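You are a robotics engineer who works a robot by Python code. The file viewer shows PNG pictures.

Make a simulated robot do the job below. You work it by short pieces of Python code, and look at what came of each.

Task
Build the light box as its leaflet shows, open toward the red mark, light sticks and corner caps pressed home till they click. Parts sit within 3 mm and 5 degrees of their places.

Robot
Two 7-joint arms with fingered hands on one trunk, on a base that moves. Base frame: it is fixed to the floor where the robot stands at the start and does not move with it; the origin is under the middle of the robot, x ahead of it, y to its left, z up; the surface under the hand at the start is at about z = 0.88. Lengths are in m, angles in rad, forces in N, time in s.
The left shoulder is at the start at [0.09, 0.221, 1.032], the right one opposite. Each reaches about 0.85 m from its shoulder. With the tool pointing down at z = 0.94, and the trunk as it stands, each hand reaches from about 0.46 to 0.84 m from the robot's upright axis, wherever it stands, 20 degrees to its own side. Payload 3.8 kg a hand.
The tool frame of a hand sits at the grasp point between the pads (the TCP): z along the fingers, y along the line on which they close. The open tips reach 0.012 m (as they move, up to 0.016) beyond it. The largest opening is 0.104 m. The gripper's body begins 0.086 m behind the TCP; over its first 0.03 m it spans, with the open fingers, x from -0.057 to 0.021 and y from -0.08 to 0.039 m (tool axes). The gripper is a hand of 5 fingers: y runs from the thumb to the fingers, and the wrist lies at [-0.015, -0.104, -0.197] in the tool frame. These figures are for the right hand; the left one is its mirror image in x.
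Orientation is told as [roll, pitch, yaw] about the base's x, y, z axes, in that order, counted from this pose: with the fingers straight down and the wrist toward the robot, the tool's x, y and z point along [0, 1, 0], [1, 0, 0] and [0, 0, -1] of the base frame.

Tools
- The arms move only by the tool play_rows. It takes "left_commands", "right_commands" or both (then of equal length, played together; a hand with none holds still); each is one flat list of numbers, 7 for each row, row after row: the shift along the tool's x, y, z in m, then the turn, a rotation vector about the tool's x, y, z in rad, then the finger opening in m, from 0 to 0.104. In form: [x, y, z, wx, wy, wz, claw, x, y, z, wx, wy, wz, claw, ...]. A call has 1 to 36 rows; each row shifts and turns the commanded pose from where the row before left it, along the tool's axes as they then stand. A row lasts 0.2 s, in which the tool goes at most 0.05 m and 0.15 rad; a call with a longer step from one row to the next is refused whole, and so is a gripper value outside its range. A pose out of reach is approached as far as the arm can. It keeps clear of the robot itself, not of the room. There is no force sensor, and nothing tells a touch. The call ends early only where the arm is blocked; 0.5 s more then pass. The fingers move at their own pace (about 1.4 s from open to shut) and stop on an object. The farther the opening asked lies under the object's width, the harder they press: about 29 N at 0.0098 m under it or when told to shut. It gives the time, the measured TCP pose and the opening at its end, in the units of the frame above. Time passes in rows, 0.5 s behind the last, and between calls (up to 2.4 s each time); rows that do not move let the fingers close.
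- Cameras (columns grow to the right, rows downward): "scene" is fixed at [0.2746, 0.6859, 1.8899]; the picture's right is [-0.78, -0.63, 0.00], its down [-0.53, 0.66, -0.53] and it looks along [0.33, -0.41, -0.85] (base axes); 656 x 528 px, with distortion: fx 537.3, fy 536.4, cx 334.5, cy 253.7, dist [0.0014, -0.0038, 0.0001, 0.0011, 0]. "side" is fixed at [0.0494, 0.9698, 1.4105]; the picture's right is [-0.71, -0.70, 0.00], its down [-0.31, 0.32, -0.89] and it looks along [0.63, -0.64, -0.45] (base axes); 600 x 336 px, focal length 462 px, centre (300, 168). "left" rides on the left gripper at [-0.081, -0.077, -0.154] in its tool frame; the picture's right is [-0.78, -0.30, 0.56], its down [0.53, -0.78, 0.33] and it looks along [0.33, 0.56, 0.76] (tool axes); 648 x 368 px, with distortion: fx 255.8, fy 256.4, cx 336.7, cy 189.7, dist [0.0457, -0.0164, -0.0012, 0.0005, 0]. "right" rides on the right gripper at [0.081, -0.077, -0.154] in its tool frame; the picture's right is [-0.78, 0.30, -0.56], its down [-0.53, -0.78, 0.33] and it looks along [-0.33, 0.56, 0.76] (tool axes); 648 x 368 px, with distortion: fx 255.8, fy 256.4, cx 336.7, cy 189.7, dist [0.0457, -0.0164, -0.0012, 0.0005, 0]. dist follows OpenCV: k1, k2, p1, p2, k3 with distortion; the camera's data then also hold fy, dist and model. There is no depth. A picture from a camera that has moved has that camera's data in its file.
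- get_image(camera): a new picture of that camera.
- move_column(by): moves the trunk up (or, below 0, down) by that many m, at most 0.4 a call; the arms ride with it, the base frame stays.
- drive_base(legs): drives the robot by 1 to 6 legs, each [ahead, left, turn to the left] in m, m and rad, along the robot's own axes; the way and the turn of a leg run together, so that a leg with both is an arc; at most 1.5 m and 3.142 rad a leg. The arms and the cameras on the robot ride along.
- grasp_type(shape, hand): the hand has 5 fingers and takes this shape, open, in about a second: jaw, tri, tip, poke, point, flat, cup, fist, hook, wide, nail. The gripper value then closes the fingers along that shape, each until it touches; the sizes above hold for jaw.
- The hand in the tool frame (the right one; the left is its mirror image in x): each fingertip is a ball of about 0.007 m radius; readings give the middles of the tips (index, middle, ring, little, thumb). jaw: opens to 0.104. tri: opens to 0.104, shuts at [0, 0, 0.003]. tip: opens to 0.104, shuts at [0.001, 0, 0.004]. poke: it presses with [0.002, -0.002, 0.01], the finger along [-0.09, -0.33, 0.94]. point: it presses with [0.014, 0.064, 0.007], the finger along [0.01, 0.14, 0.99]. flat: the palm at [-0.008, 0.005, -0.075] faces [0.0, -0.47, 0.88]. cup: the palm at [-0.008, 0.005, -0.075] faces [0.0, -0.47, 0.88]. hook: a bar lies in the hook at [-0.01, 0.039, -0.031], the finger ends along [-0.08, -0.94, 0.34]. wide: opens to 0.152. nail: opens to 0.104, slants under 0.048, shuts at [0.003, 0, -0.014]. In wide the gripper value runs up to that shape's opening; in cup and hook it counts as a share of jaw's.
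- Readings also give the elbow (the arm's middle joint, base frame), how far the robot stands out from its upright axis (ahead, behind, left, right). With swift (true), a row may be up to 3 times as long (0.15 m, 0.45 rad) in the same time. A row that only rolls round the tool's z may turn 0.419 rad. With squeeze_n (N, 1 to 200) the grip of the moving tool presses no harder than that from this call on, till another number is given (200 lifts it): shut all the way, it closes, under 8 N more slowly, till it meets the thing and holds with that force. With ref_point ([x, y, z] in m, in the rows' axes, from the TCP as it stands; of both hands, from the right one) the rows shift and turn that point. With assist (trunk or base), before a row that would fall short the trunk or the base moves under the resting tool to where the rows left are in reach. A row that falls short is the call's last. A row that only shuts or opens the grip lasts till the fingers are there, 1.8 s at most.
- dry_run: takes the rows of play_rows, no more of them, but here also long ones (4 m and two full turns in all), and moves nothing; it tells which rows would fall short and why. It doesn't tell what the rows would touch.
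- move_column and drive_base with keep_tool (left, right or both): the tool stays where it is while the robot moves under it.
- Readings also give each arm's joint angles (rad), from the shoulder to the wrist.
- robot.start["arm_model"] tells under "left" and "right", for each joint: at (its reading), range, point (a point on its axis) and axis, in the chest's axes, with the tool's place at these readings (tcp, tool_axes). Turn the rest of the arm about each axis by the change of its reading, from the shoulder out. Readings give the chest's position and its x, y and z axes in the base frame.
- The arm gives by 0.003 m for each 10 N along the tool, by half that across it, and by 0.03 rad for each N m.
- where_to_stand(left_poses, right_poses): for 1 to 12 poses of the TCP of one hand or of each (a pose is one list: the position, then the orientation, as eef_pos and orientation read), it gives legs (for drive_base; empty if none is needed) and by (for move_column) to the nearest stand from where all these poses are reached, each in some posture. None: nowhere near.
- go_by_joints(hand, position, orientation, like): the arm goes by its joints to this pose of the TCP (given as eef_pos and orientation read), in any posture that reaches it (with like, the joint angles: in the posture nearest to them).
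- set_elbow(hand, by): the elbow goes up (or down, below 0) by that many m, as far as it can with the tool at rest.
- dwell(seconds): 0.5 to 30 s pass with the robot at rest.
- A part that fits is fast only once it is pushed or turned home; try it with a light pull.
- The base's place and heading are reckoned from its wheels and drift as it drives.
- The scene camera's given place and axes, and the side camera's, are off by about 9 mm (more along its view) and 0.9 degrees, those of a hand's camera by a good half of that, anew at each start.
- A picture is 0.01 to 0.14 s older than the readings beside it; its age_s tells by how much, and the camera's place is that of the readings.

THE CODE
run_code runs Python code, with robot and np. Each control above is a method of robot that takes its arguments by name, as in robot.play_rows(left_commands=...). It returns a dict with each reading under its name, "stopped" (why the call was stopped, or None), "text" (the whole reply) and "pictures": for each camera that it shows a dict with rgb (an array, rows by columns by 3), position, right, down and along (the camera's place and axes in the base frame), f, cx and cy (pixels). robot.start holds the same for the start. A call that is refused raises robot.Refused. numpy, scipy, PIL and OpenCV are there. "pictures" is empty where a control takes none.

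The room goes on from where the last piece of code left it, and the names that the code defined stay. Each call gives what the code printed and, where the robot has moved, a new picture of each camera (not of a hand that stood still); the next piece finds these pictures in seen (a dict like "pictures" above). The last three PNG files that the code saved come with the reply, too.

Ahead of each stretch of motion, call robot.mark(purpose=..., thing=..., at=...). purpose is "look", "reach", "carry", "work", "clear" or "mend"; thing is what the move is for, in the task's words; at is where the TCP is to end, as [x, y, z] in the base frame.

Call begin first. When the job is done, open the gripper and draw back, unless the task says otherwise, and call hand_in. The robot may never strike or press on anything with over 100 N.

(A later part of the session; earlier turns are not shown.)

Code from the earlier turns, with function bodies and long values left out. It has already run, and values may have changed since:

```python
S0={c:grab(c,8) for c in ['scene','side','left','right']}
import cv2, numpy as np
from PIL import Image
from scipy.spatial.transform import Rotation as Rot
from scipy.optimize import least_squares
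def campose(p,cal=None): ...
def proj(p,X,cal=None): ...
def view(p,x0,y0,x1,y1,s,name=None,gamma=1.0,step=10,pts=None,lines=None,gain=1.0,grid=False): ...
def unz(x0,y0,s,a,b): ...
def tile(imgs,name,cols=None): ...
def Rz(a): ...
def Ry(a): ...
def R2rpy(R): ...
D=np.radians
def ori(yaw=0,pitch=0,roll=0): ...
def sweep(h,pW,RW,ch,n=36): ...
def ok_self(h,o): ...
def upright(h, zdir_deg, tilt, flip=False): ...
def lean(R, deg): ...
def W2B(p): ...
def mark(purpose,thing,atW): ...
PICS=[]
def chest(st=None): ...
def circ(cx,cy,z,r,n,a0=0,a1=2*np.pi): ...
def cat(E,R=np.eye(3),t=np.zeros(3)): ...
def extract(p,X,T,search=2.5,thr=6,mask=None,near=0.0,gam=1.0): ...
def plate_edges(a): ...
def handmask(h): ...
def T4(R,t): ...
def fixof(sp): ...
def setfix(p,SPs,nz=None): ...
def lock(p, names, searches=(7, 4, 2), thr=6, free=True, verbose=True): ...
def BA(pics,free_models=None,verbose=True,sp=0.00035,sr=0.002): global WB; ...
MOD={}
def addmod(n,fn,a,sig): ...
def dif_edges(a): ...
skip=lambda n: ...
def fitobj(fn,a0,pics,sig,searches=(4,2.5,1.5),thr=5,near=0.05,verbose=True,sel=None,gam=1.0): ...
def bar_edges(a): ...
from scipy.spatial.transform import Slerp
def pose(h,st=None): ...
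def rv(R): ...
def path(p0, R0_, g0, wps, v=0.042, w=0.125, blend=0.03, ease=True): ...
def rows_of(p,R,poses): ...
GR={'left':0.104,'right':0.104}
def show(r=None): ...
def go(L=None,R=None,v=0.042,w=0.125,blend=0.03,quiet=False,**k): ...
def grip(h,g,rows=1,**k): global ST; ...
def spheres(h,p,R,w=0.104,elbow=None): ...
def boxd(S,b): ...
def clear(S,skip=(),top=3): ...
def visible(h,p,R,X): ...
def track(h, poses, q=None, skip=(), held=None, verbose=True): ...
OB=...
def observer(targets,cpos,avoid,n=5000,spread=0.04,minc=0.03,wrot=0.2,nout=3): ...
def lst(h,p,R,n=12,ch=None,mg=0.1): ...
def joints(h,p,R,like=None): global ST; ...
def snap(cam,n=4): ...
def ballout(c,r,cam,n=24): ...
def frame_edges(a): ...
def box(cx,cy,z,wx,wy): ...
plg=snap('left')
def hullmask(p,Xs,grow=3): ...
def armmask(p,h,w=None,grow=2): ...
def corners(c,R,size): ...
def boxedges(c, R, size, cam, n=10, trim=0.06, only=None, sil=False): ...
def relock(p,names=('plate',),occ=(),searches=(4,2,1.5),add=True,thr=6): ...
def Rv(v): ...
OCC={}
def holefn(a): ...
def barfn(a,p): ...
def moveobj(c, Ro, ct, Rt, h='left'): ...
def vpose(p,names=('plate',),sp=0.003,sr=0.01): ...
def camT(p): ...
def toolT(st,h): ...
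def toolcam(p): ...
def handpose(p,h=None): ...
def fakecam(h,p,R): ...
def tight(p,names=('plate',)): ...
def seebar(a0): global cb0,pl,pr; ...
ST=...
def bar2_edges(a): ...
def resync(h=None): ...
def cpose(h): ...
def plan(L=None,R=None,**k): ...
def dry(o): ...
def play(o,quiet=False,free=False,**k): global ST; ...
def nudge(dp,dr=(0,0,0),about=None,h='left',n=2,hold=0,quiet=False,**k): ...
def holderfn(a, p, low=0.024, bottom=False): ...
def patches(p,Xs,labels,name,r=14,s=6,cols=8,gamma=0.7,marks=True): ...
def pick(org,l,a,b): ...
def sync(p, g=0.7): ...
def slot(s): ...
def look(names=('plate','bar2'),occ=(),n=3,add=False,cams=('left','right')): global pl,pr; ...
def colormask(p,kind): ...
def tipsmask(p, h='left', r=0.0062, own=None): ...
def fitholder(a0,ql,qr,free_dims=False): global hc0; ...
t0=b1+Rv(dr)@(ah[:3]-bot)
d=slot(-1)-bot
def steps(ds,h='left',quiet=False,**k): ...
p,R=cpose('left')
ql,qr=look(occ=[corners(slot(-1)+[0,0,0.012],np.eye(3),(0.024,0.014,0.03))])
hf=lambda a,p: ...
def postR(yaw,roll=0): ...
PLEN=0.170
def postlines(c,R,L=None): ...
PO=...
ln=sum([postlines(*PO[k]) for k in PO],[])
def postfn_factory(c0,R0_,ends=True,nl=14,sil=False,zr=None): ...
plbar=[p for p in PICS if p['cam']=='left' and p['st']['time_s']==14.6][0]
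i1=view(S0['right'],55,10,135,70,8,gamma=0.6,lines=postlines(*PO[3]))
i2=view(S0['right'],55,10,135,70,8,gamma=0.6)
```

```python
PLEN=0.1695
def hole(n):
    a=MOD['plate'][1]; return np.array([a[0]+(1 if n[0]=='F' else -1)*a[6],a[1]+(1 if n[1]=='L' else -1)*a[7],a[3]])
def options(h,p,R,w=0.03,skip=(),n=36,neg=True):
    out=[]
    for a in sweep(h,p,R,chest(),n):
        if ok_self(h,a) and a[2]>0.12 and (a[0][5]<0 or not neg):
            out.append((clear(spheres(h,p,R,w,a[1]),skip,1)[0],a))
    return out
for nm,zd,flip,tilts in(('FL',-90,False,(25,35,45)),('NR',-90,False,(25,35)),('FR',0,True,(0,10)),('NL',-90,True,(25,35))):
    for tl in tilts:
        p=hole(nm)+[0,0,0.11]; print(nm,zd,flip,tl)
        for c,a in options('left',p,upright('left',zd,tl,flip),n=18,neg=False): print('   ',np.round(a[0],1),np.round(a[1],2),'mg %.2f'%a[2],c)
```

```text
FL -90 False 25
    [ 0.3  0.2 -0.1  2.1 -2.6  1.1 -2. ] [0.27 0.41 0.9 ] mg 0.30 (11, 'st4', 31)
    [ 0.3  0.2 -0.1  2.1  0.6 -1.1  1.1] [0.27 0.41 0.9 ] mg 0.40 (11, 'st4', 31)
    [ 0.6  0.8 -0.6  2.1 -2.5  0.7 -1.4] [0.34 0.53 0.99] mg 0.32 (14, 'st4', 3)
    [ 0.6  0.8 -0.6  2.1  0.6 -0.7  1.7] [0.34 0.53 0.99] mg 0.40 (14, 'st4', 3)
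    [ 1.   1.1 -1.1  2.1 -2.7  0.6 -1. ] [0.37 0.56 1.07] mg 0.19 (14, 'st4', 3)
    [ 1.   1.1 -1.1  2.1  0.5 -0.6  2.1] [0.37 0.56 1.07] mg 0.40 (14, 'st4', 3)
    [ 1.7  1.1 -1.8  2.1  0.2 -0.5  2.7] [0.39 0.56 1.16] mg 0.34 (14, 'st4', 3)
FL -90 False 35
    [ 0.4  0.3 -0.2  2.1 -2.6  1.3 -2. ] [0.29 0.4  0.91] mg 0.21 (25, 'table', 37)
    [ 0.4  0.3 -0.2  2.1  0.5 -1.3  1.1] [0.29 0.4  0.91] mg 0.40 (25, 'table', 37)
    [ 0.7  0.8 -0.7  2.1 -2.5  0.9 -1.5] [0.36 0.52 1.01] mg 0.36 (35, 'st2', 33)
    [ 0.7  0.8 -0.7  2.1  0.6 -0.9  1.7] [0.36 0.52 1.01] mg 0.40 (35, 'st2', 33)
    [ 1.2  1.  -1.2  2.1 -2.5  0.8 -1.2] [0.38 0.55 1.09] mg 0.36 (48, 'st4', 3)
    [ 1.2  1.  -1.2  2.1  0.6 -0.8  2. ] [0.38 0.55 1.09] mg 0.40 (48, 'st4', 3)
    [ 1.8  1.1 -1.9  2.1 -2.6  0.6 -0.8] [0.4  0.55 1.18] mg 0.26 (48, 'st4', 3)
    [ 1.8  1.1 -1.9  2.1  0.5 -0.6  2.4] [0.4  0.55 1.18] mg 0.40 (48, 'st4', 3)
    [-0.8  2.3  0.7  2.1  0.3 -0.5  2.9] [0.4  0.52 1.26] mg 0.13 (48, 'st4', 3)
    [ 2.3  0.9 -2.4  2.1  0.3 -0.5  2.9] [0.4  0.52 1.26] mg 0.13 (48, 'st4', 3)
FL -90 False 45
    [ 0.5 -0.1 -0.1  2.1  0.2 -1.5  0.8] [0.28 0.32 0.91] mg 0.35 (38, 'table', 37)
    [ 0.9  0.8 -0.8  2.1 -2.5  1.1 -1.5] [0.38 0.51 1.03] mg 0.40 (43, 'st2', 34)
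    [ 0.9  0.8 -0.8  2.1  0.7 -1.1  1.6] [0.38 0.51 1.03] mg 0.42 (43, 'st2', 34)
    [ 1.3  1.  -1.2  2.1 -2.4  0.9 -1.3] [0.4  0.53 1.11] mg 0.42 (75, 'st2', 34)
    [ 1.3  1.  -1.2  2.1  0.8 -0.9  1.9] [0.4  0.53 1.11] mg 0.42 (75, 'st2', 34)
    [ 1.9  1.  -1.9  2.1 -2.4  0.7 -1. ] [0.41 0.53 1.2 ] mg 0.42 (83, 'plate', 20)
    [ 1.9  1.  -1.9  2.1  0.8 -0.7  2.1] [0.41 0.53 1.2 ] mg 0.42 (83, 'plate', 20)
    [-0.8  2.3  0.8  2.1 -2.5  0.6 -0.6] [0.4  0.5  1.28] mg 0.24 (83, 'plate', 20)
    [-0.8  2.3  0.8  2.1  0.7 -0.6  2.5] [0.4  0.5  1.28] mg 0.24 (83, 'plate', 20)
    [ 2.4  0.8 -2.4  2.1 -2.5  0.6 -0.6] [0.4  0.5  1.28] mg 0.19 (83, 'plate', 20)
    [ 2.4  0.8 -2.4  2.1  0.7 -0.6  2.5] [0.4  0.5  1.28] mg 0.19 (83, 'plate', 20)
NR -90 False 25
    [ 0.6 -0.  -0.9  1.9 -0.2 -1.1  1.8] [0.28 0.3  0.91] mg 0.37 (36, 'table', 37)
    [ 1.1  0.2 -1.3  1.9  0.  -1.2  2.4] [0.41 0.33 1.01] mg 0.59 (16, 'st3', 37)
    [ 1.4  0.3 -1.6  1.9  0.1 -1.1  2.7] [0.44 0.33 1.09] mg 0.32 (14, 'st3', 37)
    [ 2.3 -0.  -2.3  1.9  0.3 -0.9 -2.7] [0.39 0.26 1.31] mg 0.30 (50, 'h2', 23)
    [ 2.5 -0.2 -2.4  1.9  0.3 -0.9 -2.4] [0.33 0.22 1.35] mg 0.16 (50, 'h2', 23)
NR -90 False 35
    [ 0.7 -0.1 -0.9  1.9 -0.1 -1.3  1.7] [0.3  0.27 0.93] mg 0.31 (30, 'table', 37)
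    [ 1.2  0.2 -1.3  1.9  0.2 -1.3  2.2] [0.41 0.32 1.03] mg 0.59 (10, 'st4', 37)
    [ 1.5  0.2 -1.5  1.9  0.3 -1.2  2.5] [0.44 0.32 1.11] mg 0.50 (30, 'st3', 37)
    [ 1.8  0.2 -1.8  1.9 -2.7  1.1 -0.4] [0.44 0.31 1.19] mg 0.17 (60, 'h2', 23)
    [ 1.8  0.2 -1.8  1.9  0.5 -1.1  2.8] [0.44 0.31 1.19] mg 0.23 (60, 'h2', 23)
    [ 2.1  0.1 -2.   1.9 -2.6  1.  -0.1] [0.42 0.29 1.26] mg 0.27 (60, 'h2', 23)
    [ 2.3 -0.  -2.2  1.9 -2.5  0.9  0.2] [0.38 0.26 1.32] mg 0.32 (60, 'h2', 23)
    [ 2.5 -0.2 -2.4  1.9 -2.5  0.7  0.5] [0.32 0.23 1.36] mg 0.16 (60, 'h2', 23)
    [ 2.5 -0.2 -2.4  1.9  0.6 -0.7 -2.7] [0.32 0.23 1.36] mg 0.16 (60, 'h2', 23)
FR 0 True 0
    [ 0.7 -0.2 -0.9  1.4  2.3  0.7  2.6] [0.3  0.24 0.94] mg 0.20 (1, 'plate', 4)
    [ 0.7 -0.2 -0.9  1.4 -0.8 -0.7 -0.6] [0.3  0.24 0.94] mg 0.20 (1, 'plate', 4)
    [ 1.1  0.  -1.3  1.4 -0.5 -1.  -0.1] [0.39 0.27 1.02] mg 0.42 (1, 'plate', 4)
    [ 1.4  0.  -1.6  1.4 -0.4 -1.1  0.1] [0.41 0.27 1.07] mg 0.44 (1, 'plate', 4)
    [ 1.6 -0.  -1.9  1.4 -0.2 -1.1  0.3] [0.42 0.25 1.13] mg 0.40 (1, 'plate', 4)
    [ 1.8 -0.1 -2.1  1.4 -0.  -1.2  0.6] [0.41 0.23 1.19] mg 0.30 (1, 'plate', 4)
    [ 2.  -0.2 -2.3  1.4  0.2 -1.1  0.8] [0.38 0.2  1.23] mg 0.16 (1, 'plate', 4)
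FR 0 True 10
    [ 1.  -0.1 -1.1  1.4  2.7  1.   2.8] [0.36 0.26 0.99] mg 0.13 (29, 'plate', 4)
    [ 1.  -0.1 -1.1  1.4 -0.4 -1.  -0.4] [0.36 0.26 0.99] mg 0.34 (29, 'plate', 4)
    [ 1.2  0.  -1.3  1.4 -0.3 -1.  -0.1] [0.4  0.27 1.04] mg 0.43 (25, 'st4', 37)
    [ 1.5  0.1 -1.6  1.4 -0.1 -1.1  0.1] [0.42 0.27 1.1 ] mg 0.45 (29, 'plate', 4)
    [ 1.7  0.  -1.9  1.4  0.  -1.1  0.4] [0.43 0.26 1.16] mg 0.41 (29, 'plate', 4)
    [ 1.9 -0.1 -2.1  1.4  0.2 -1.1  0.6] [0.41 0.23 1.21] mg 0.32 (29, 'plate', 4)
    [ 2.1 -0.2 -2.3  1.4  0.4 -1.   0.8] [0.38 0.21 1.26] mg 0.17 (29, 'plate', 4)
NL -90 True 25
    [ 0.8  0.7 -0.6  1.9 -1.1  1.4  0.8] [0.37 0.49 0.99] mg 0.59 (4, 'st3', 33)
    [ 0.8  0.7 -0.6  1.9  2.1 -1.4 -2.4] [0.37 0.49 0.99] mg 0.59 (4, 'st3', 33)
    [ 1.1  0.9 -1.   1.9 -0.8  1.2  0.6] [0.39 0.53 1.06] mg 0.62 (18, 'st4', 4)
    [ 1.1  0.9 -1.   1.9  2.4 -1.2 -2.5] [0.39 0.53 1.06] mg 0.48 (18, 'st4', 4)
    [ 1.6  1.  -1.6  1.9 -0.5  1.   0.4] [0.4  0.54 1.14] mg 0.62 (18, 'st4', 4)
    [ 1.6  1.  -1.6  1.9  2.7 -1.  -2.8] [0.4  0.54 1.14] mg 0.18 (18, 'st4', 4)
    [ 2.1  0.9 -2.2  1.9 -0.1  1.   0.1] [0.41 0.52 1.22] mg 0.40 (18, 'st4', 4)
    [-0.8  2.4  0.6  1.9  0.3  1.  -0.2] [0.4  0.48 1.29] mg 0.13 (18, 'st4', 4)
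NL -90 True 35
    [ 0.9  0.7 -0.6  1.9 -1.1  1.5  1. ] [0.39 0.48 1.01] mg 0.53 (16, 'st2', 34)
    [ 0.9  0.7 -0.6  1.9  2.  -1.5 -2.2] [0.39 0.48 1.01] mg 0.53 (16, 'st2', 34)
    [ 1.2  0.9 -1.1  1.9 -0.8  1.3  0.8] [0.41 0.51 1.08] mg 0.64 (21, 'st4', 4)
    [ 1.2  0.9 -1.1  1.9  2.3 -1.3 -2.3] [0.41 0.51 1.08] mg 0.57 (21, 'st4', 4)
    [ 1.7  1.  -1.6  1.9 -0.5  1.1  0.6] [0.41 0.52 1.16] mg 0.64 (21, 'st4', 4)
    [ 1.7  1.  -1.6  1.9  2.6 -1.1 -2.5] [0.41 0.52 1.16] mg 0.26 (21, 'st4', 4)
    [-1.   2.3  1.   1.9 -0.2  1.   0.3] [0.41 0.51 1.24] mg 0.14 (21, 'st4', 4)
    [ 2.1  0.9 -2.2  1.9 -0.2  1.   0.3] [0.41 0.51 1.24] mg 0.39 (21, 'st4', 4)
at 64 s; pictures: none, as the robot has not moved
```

```python
src=open('lib4.py').read(); i=src.index('def spheres'); j=src.index('def boxd'); exec(src[i:j].replace('[[*elbow,0.065]]','[[*elbow,0.078]]'))
def postgrasp(k,lean_deg,dtop,flip=False,up=None):
    c,R=PO[k]; ax=R[:,2]
    if up is None: up=max([s*R[:,i] for i in(0,1) for s in(1,-1)],key=lambda v:v[2])
    x=ax*(1 if flip else -1); z=-up; Rt=np.array([x,np.cross(z,x),z]).T
    Rt=lean(Rt,lean_deg if flip else -lean_deg)
    return c+ax*(PLEN/2-dtop)-0.0035*Rt[:,2],Rt
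def heldpost(pg,Rg,k):
    c,R=PO[k]; return [(*((c+R[:,2]*s-pg)@Rg),0.015) for s in np.linspace(-0.075,0.095,8)]
def postplace(k,pg,Rg,n,zd,flip,hover):
    # hand pose that stands post k over hole n
    c,R=PO[k]; Rn=upright('left',zd,30,flip); best_=None
    for q in range(4):
        Rt=Rz(q*np.pi/2); Rh=Rt@R.T@Rg; s=np.trace(Rh.T@Rn)
        if best_ is None or s>best_[0]: best_=(s,Rt,Rh)
    _,Rt,Rh=best_; ct=hole(n)+[0,0,PLEN/2+hover]
    return ct+Rt@R.T@(pg-c),Rh
pg,Rg=postgrasp(1,35,0.042); print(pg,np.degrees(R2rpy(Rg))); pp_,Rp=postplace(1,pg,Rg,'FL',-90,False,0.008); print(pp_,np.degrees(R2rpy(Rp)))
ph=pg+[0,0,0.04]
o=plan(L=[((0.52,-0.05,1.05),None),((0.55,0.13,1.11),None),((0.62,0.46,1.11),lean(ori(-86),-15)),(ph+[0,-0.005,0.06],Rg,0.04),(ph,Rg,0.04,0.025)])
q=track('left',o['left']); q=track('left',path(ph,Rg,0.04,[(pg,Rg)]),q)
def mid(Ra,Rb,t): return Slerp([0,1],Rot.from_matrix([Ra,Rb]))(t).as_matrix()
c1=path(pg,Rg,0.0,[(pg+[0,0,0.04],None,None,0.02),(pg+[-0.01,0,0.16],mid(Rg,Rp,0.1)),((0.62,0.40,1.17),mid(Rg,Rp,0.4)),((0.59,0.16,1.18),mid(Rg,Rp,0.9)),(pp_+[0,0,0.06],Rp),(pp_,Rp,None,0.02)])
q=track('left',c1,q,held=heldpost(pg,Rg,1),skip=('tray','table')); q=track('left',path(pp_,Rp,0.03,[(pp_-[0,0,0.03],Rp)]),q)
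if dry(o): mark('reach','post',pg); play(o,free=True); pl=snap('left'); view(pl,0,0,648,368,2,'a.png',gamma=0.7,step=50,lines=sum([postlines(*PO[k]) for k in PO],[]))
```

```text
[0.65   0.5148 0.9088] [ 34.7725  -0.4474 -83.7521]
[0.5891 0.07   1.0431] [-55.   0.  -0.]
left n 21 bad [] margin 0.57 end q [ 1.39  1.81 -1.47  1.73  2.27 -0.71 -1.77] elbow [0.22 0.66 1.18] clear [(42, 'h2', 10, 0), (46, 'tray', 10, 20), (58, 'st2', 37, 1), (59, 'blue', 10, 11)]
left n 1 bad [] margin 0.52 end q [ 1.38  1.78 -1.56  1.71  2.35 -0.63 -1.88] elbow [0.23 0.66 1.18] clear [(6, 'tray', 10, 0)]
left n 25 bad [] margin 0.38 end q [ 1.23  1.05 -1.14  2.13  0.72 -0.8   1.94] elbow [0.39 0.55 1.1 ] clear [(2, 'plate', 0, 24, 'held'), (12, 'plate', 0, 23, 'held'), (16, 'blue', 0, 14, 'held'), (21, 'w2', 0, 13, 'held')]
left n 1 bad [] margin 0.40 end q [ 1.17  1.05 -1.16  2.12  0.63 -0.75  1.98] elbow [0.38 0.55 1.09] clear [(45, 'st4', 3, 0)]
dry 21 rows: every row is in reach
left miss mm [ 1.5  0.5 -0.6] deg [ 0.12 -0.11  0.07] w 38.7 q [ 1.41  1.81 -1.48  1.73  2.26 -0.71 -1.76] t 68.6
at 69 s; pictures: scene, left, side, a.png
```

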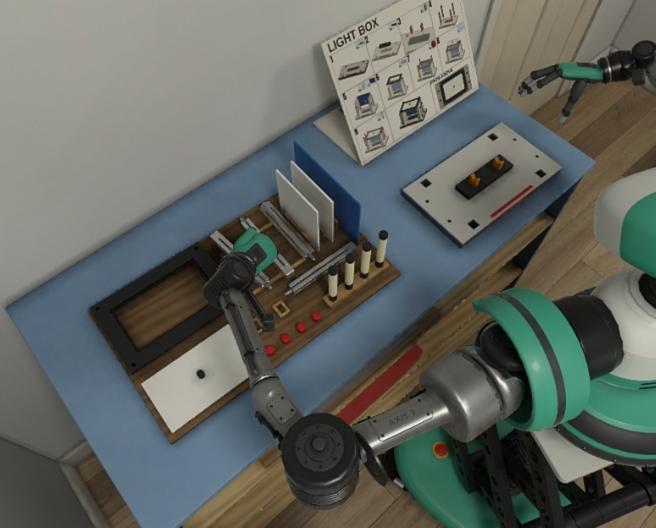

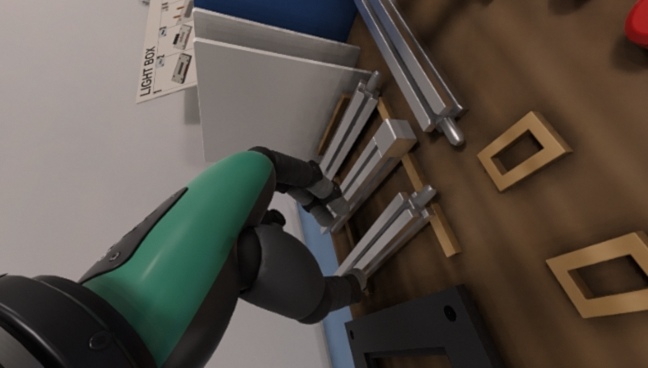

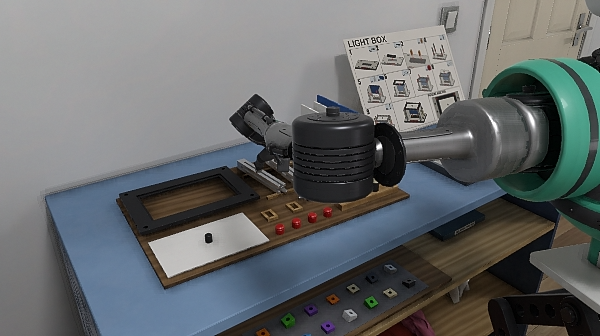

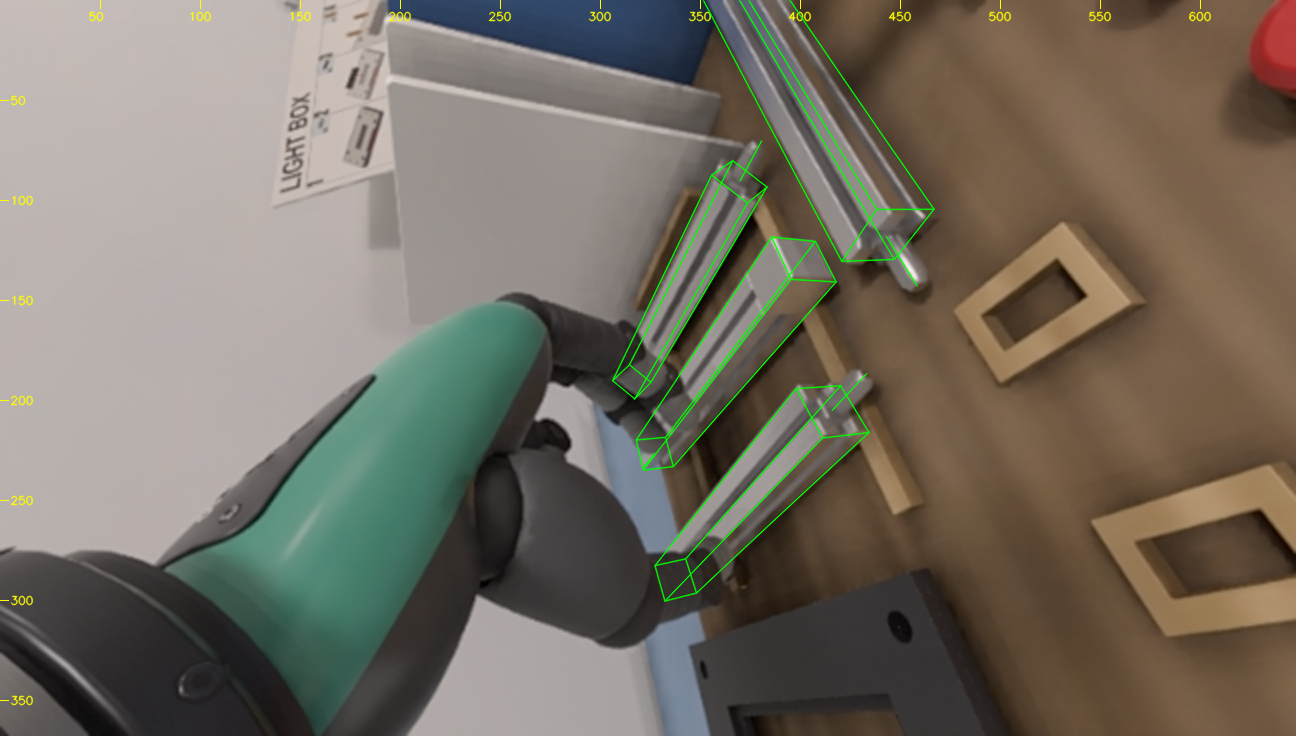

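```python
plP=pl
i1=view(pl,335,60,475,165,7,gamma=0.8); i2=view(pl,375,170,455,250,7,gamma=0.8); tile([i1,i2],'a.png')
```

```text
at 69 s; pictures: a.png
```

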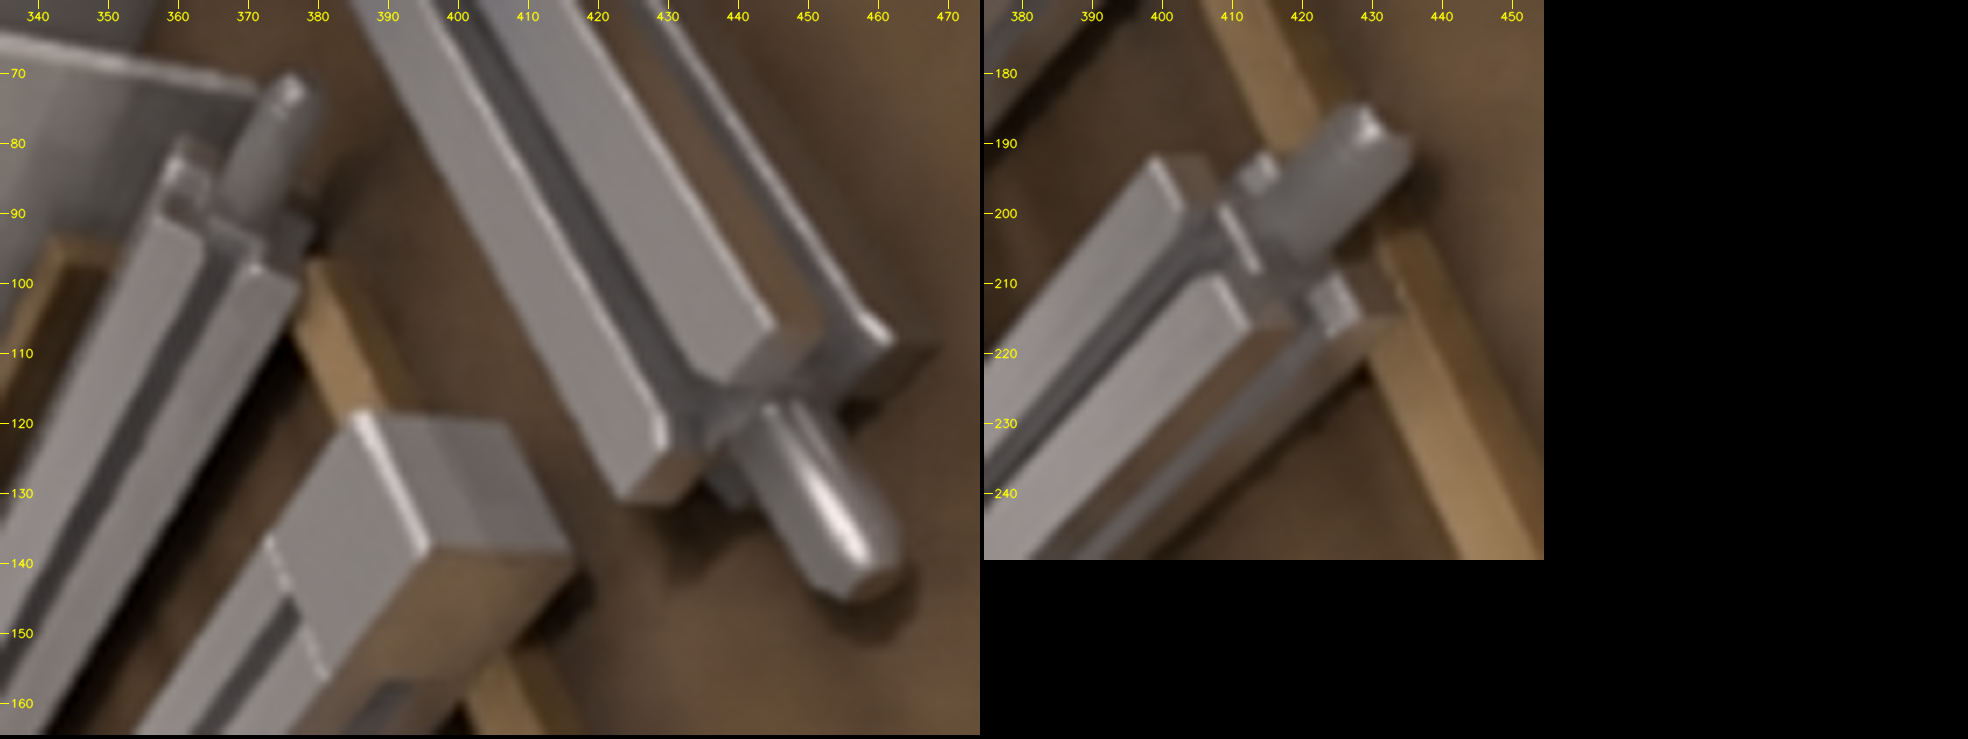

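```python
lock(plP,['frame'],(3,2,1.5),thr=2); q=tight(plP,('frame',)); sync(q,0.5)
go(L=[(pg+[0,0,0.02],Rg,0.036),(pg,Rg,0.036,0.015)])
grip('left',0.0,squeeze_n=30)
mark('carry','post',pp_)
go(L=[(pg+[0,0,0.04],None,None,0.015)]); pl=snap('left',3); print(ST['left_fingertips'])
def inhand_pred(k,pg,Rg,hp):
    c,R=PO[k]; p,Rh=hp; M=Rh@Rg.T; return p+M@(c-pg),M@R
c,R=inhand_pred(1,pg,Rg,handpose(pl)); view(pl,260,130,460,330,4,'a.png',gamma=0.7,step=20,lines=postlines(c,R))
```

```text
left n 17 / 17 rms 0.18 d [ 0.4 -0.1 -1.1 -0.1  0.1 -1.8]
seen-cmd [ 1.2  0.4 -0.9] [ 0.07 -0.11  0.06]
left miss mm [-0.7 -0.8 -0.4] deg [ 0.12 -0.11 -0.05] w 35.5 q [ 1.39  1.78 -1.57  1.72  2.33 -0.62 -1.87] t 69.4
grip 0.0162 [[-0.0079, 0.0128, 0.0036], [0.0077, 0.0128, 0.0044], [0.0249, -0.0067, -0.057], [0.0352, -0.0072, -0.0644], [-0.0006, -0.0158, 0.0035]] None
left miss mm [-2.1 -1.   0.6] deg [ 0.1   0.06 -0.05] w 13.3 q [ 1.4   1.82 -1.47  1.74  2.26 -0.71 -1.76] t 71.9
[[-0.0069, 0.013, 0.0036], [0.0152, 0.0108, 0.0032], [0.0248, -0.0058, -0.0654], [0.0367, -0.0059, -0.0702], [-0.0018, -0.0169, 0.0028]]
at 72 s; pictures: scene, left, side, a.png
```

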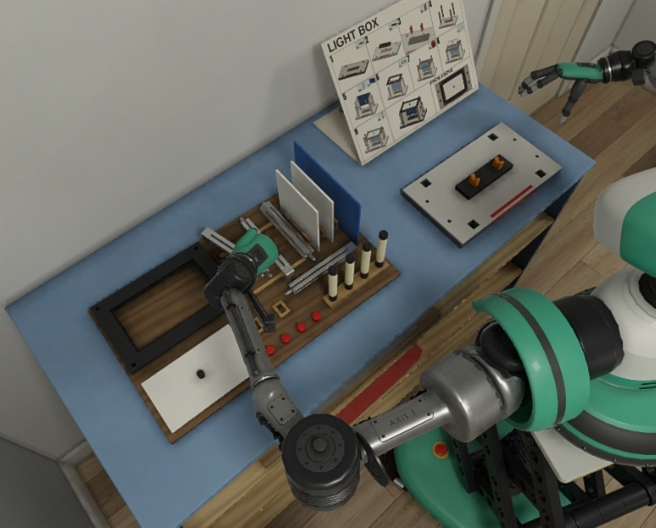

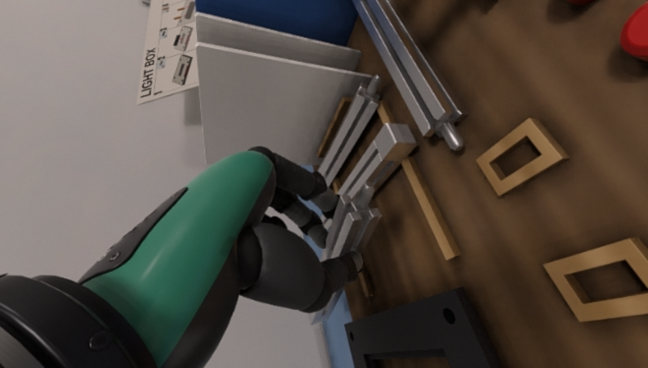

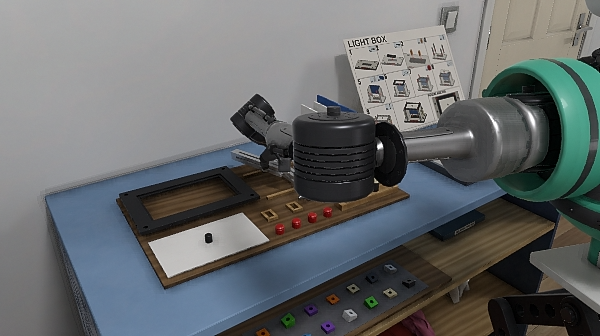

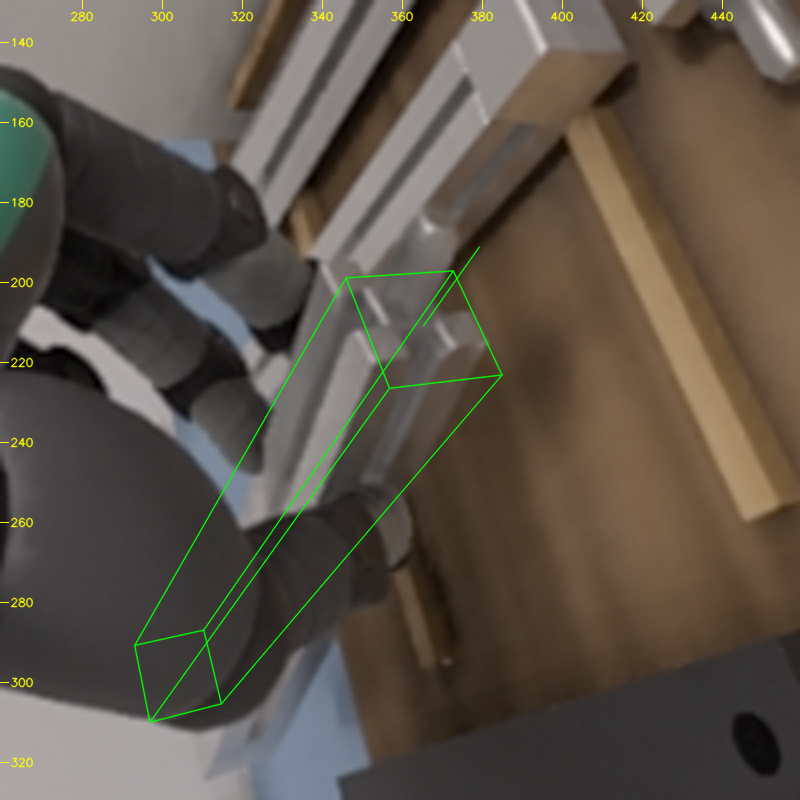

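```python
sc=snap('scene',4); sd=snap('side',4)
i1=view(sc,185,210,285,300,7,gamma=0.8,lines=postlines(c,R)); i2=view(sd,215,125,315,200,7,gamma=0.8,lines=postlines(c,R)); tile([i1,i2],'a.png')
view(pl,295,170,395,335,6,'b.png',gamma=0.7)
```

```text
at 72 s; pictures: a.png, b.png
```

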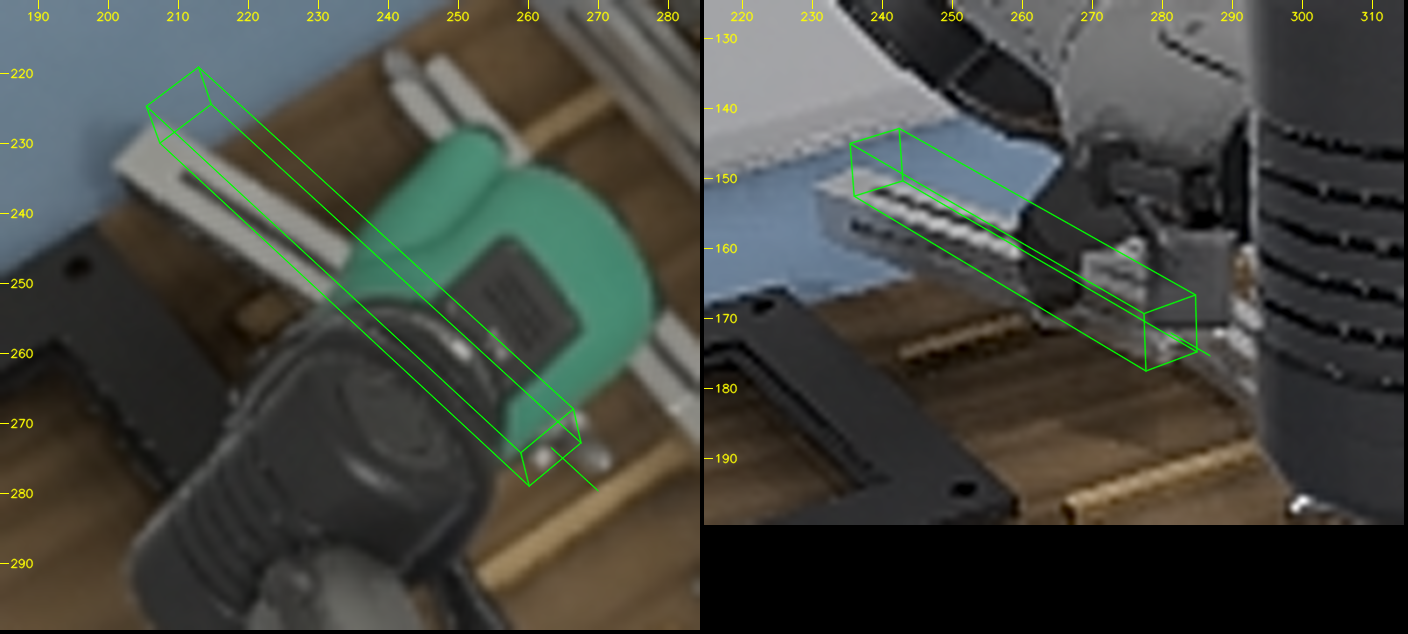

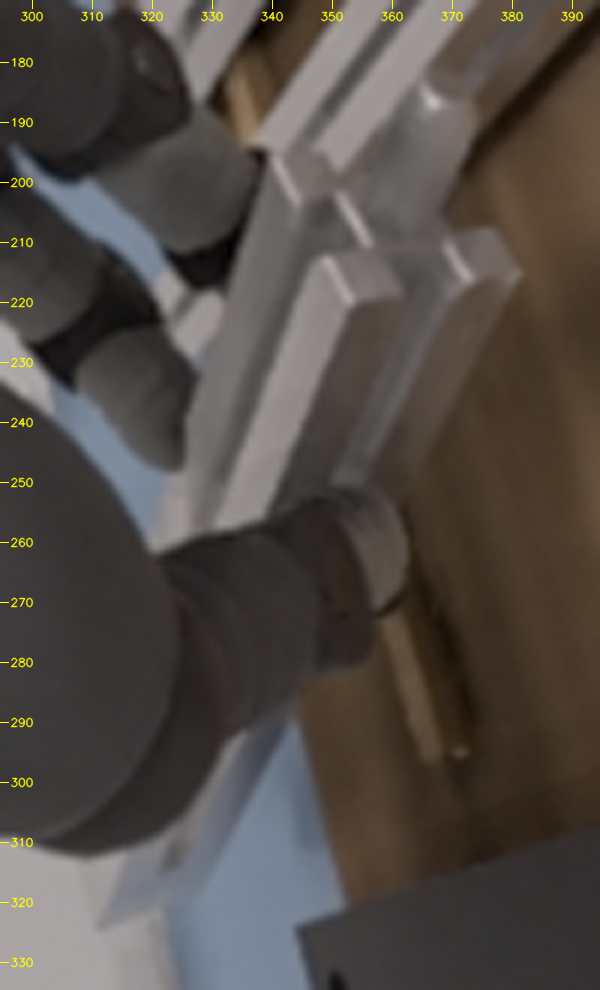

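```python
def postpts(c,R,loc): return np.array(loc)@R.T+c
# local corner signs: find which local axes are up and left
up=np.round(np.array([0,0,1.])@R); lf=np.round(np.array([0,1.,0])@R); lf[2]=0; up[2]=0; ez=np.array([0,0,1.]); L2=PLEN/2
obs=[(sc,0.01*(up+lf)-L2*ez,unz(185,210,7,110,166)),(sc,0.01*(up-lf)-L2*ez,unz(185,210,7,158,124)),(sc,(L2+0.018)*ez,unz(185,210,7,604,461)),
 (sd,0.01*(up+lf)-L2*ez,unz(215,125,7,813-704,188)),(sd,0.01*(-up+lf)-L2*ez,unz(215,125,7,817-704,237)),
 (pl,0.01*(up-lf)+L2*ez,unz(295,170,6,272,150)),(pl,0.01*(up+lf)+L2*ez,unz(295,170,6,353,305)),(pl,0.01*(-up+lf)+L2*ez,unz(295,170,6,523,275)),(pl,0.01*(up+lf)-L2*ez,unz(295,170,6,94,930)),(pl,0.01*(-up+lf)-L2*ez,unz(295,170,6,200,890))]
def fitpts(obs,c,R):
    f=lambda a:np.concatenate([proj(p,a[:3]+Rv(a[3:])@R@l)-uv for p,l,uv in obs])
    s=least_squares(f,[*c,0,0,0],x_scale=0.01,loss='soft_l1'); print('res',np.round(s.fun,1),'rot',np.round(np.degrees(s.x[3:]),1)); return s.x[:3],Rv(s.x[3:])@R
c1_,R1_=fitpts(obs,c,R); hp,hR=handpose(pl)
ft=np.array(ST['left_fingertips'])
for i in(0,1,4):
    v=(hp+hR@ft[i]-c1_)@R1_; print(i,'up %.1f left %.1f along %.1f'%(v@up*1000,v@lf*1000,v[2]*1000))
print('axis in tool',hR.T@R1_[:,2])
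```

```text
res [ 0.4 -0.4  0.2 -0.9  0.7  0.9 -0.  -0.5  0.6  0.1  0.4  1.3 -0.3 -0.2 -0.2 -0.5  0.1  0.1  0.4  0.4] rot [-2.7  3.4  7.2]
0 up -4.0 left -13.2 along 49.0
1 up 10.1 left -13.8 along 31.9
4 up 1.1 left 15.8 along 41.8
axis in tool [-0.7729  0.1245 -0.6222]
at 72 s; pictures: none, as the robot has not moved
```

```python
ct,Rt_=PO[1][0]+[0,0,-0.0003],PO[1][1]
hp,hR=handpose(pl); dR=Rt_@R1_.T; pt=ct+dR@(hp-c1_); Rt=dR@hR
sync(pl,0.5); mark('mend','post',pt)
go(L=[(pt+[0,0,0.012],Rt,None,0.02),(pt,Rt,None,0.008)]); print(ST['left_fingertips'])
grip('left',0.036); pl=snap('left',3); sc=snap('scene',3); sd=snap('side',3)
c,R=PO[1]
a=fitobj(postfn_factory(c,R,sil=True),[*c,0,0,0,0.02,PLEN],[pl,sd,sc],[.004,.003,.0005,.005,.005,.05,.00005,.00005],searches=(4,2,1.2),thr=4,near=0.05,sel=True)
PO[1]=[a[:3],Rv(a[3:6])@R]
i1=view(pl,280,160,420,335,4,gamma=0.7,lines=postlines(*PO[1])); i2=view(sc,195,215,295,305,6,gamma=0.8,lines=postlines(*PO[1])); tile([i1,i2],'a.png')
```

```text
seen-cmd [-1.9 -0.6  0.1] [ 0.22 -0.02  0.02]
left miss mm [-1.3  0.3  0.9] deg [-0.31  0.24  0.14] w 12.7 q [ 1.41  1.77 -1.59  1.68  2.4  -0.68 -2.06] t 73.3
[[-0.0073, 0.0117, 0.0029], [0.0075, 0.0142, 0.0044], [0.026, -0.0052, -0.0657], [0.0376, -0.006, -0.0711], [0.0047, -0.0143, 0.0018]]
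grip 0.035 [[-0.0088, 0.025, 0.0038], [0.0093, 0.025, 0.0039], [0.0252, -0.0065, -0.057], [0.0369, -0.0078, -0.0626], [-0.0002, -0.0265, 0.0025]] None
fit [696.3 518.2 905.8  -0.2  -0.6 -41.7  20.  169.5] sd [1.1 0.5 0.6 7.5 6.9 9.3 0.1 0.1] n [10, 29, 20] med 0.36
at 75 s; pictures: scene, left, side, a.png
```

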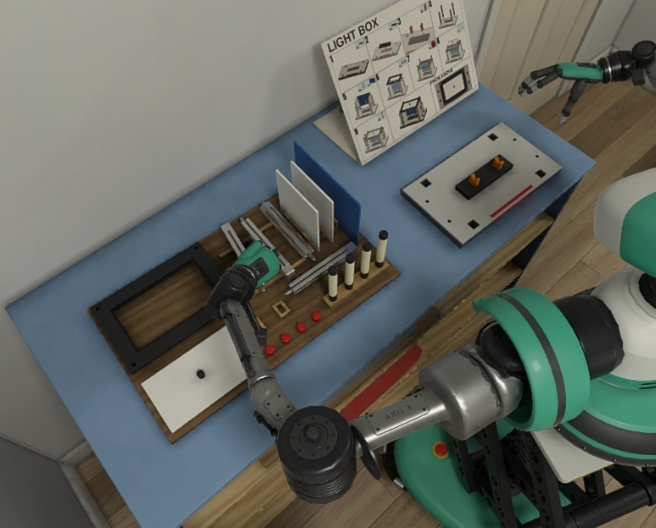

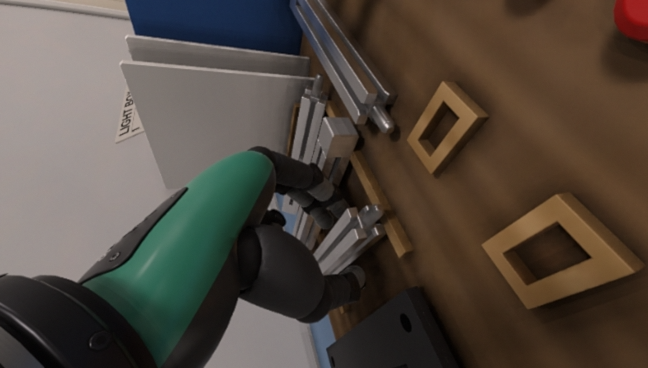

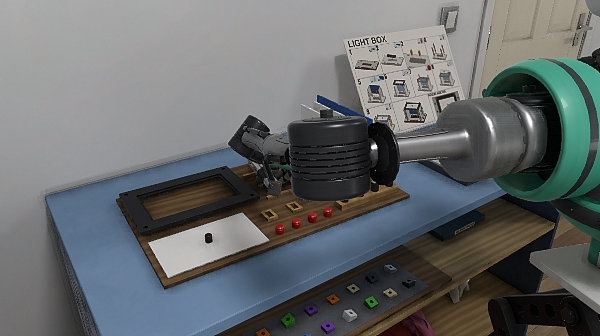

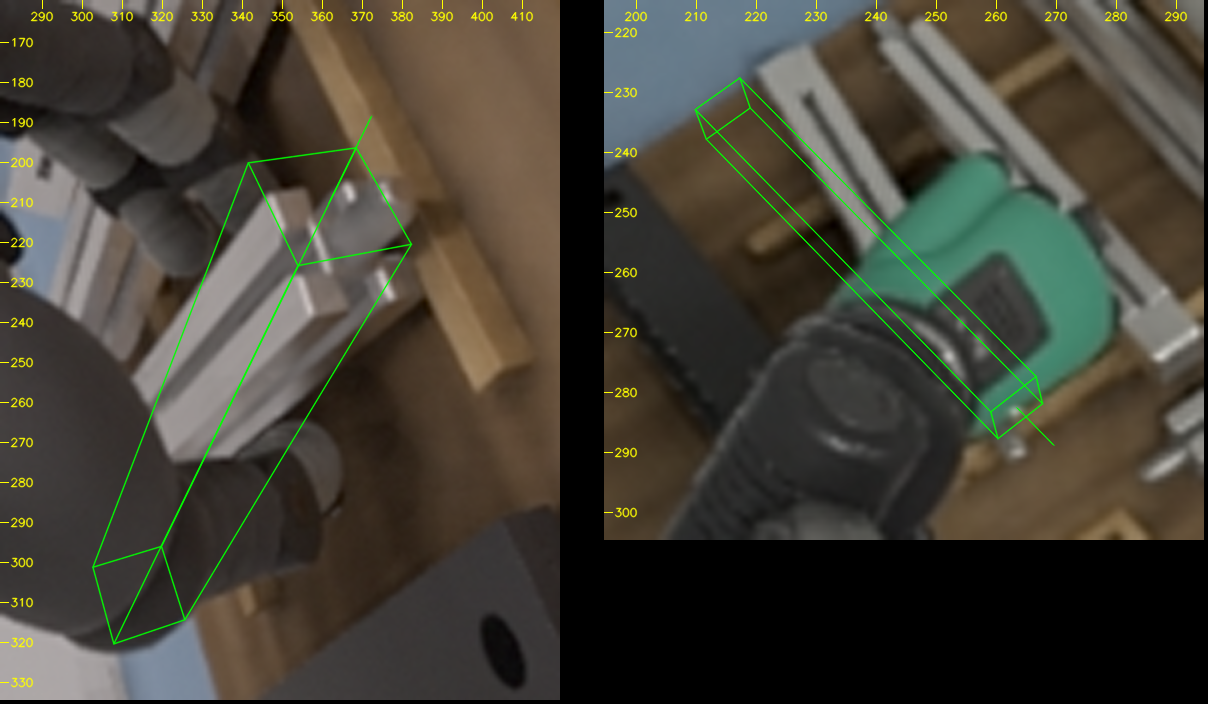

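```python
c,R=PO[1]
obs=[(sc,0.01*(up+lf)-L2*ez,unz(195,215,6,757-604,68)),(sc,0.01*(up-lf)-L2*ez,unz(195,215,6,807-604,42)),(sc,(L2+0.017)*ez,unz(195,215,6,1018-604,452)),
 (pl,0.01*(up-lf)+L2*ez,unz(280,160,4,267,195)),(pl,0.01*(up+lf)+L2*ez,unz(280,160,4,312,316)),(pl,0.01*(-up+lf)+L2*ez,unz(280,160,4,428,293))]
c,R=fitpts(obs,c,R); print(c,R)
a=fitobj(postfn_factory(c,R,sil=True),[*c,0,0,0,0.02,PLEN],[pl,sc],[.001,.001,.001,.03,.02,.02,.00005,.00005],searches=(2,1.2),thr=4,near=0.2,sel=True)
PO[1]=[a[:3],Rv(a[3:6])@R]; print(PO[1])
i1=view(pl,280,160,420,335,4,gamma=0.7,lines=postlines(*PO[1])); i2=view(sc,195,215,295,305,6,gamma=0.8,lines=postlines(*PO[1])+postlines(*PO[2])); tile([i1,i2],'a.png')
```

```text
res [ 0.  -0.1 -0.   0.2  0.5  0.3  0.4  0.1  0.   0.2 -0.6 -0.2] rot [ -0.1   0.3 -11.8]
[0.6971 0.5078 0.9045] [[-0.0096 -0.1373 -0.9905]
 [-0.0083 -0.9905  0.1374]
 [-0.9999  0.0096  0.0083]]
fit [695.7 508.3 906.2 -50.    2.   -7.3  20.  169.5] sd [ 1.   0.6  0.9 30.9  8.3  5.1  0.1  0.1] n [22, 35] med 0.23
[array([0.6957, 0.5083, 0.9062]), array([[-0.0118, -0.1445, -0.9894],
       [-0.0582, -0.9877,  0.1449],
       [-0.9982,  0.0593,  0.0032]])]
at 75 s; pictures: a.png
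```

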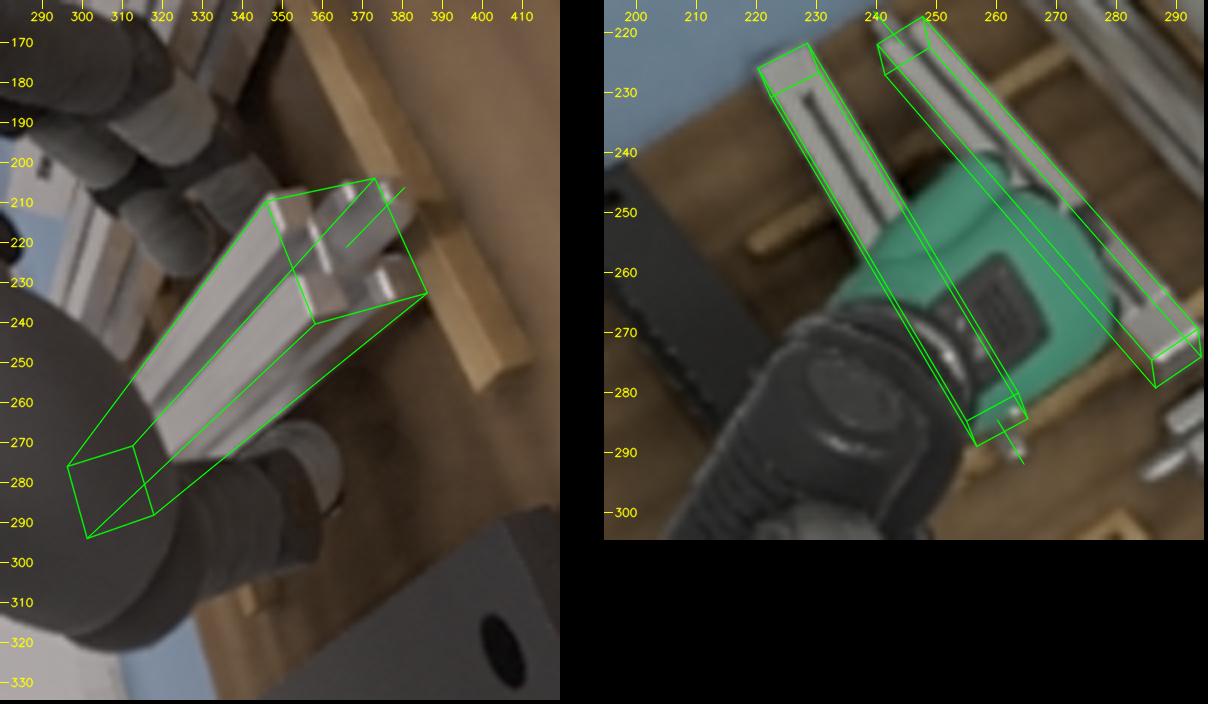

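```python
PO[1]=[np.array([0.6963,0.5081,0.9057]),postR(171.9)]
pg,Rg=postgrasp(1,30,0.056); pg=pg+[0,0,-0.0015]-0.001*Rg[:,1]*(-1)
sync(pl,0.5); mark('mend','post',pg)
go(L=[(pg,Rg,0.036,0.012)])
grip('left',0.0,squeeze_n=14)
pp_,Rp=postplace(1,pg,Rg,'FL',-90,False,0.008); mark('carry','post',pp_)
go(L=[(pg+[0,0,0.02],None,None,0.008)]); pl=snap('left',3); print(ST['left_fingertips'])
c,R=inhand_pred(1,pg,Rg,handpose(pl)); sc=snap('scene',3)
i1=view(pl,280,160,420,335,4,gamma=0.7,lines=postlines(c,R)); i2=view(sc,195,205,295,305,6,gamma=0.8,lines=postlines(c,R)); tile([i1,i2],'a.png')
```

```text
seen-cmd [-0.3 -0.4  0.4] [-0.31  0.22  0.18]
left miss mm [0.  0.4 0.6] deg [-0.08 -0.18 -0.08] w 35.3 q [ 1.42  1.61 -1.54  1.42  2.42 -0.98 -2.08] t 76.3
grip 0.0144 [[-0.0091, 0.0117, 0.0041], [0.0086, 0.0124, 0.0043], [0.0246, -0.0069, -0.0565], [0.036, -0.008, -0.0632], [-0.0009, -0.0172, 0.0031]] None
left miss mm [ 0.5 -1.8  0.5] deg [ 0.05 -0.09  0.03] w 11.7 q [ 1.44  1.62 -1.5   1.44  2.38 -1.01 -2.03] t 78.8
[[-0.0089, 0.0128, 0.0048], [0.0075, 0.0133, 0.0037], [0.0256, -0.0051, -0.0656], [0.0365, -0.0058, -0.0712], [-0.0001, -0.0168, 0.0033]]
at 79 s; pictures: scene, left, side, a.png
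```

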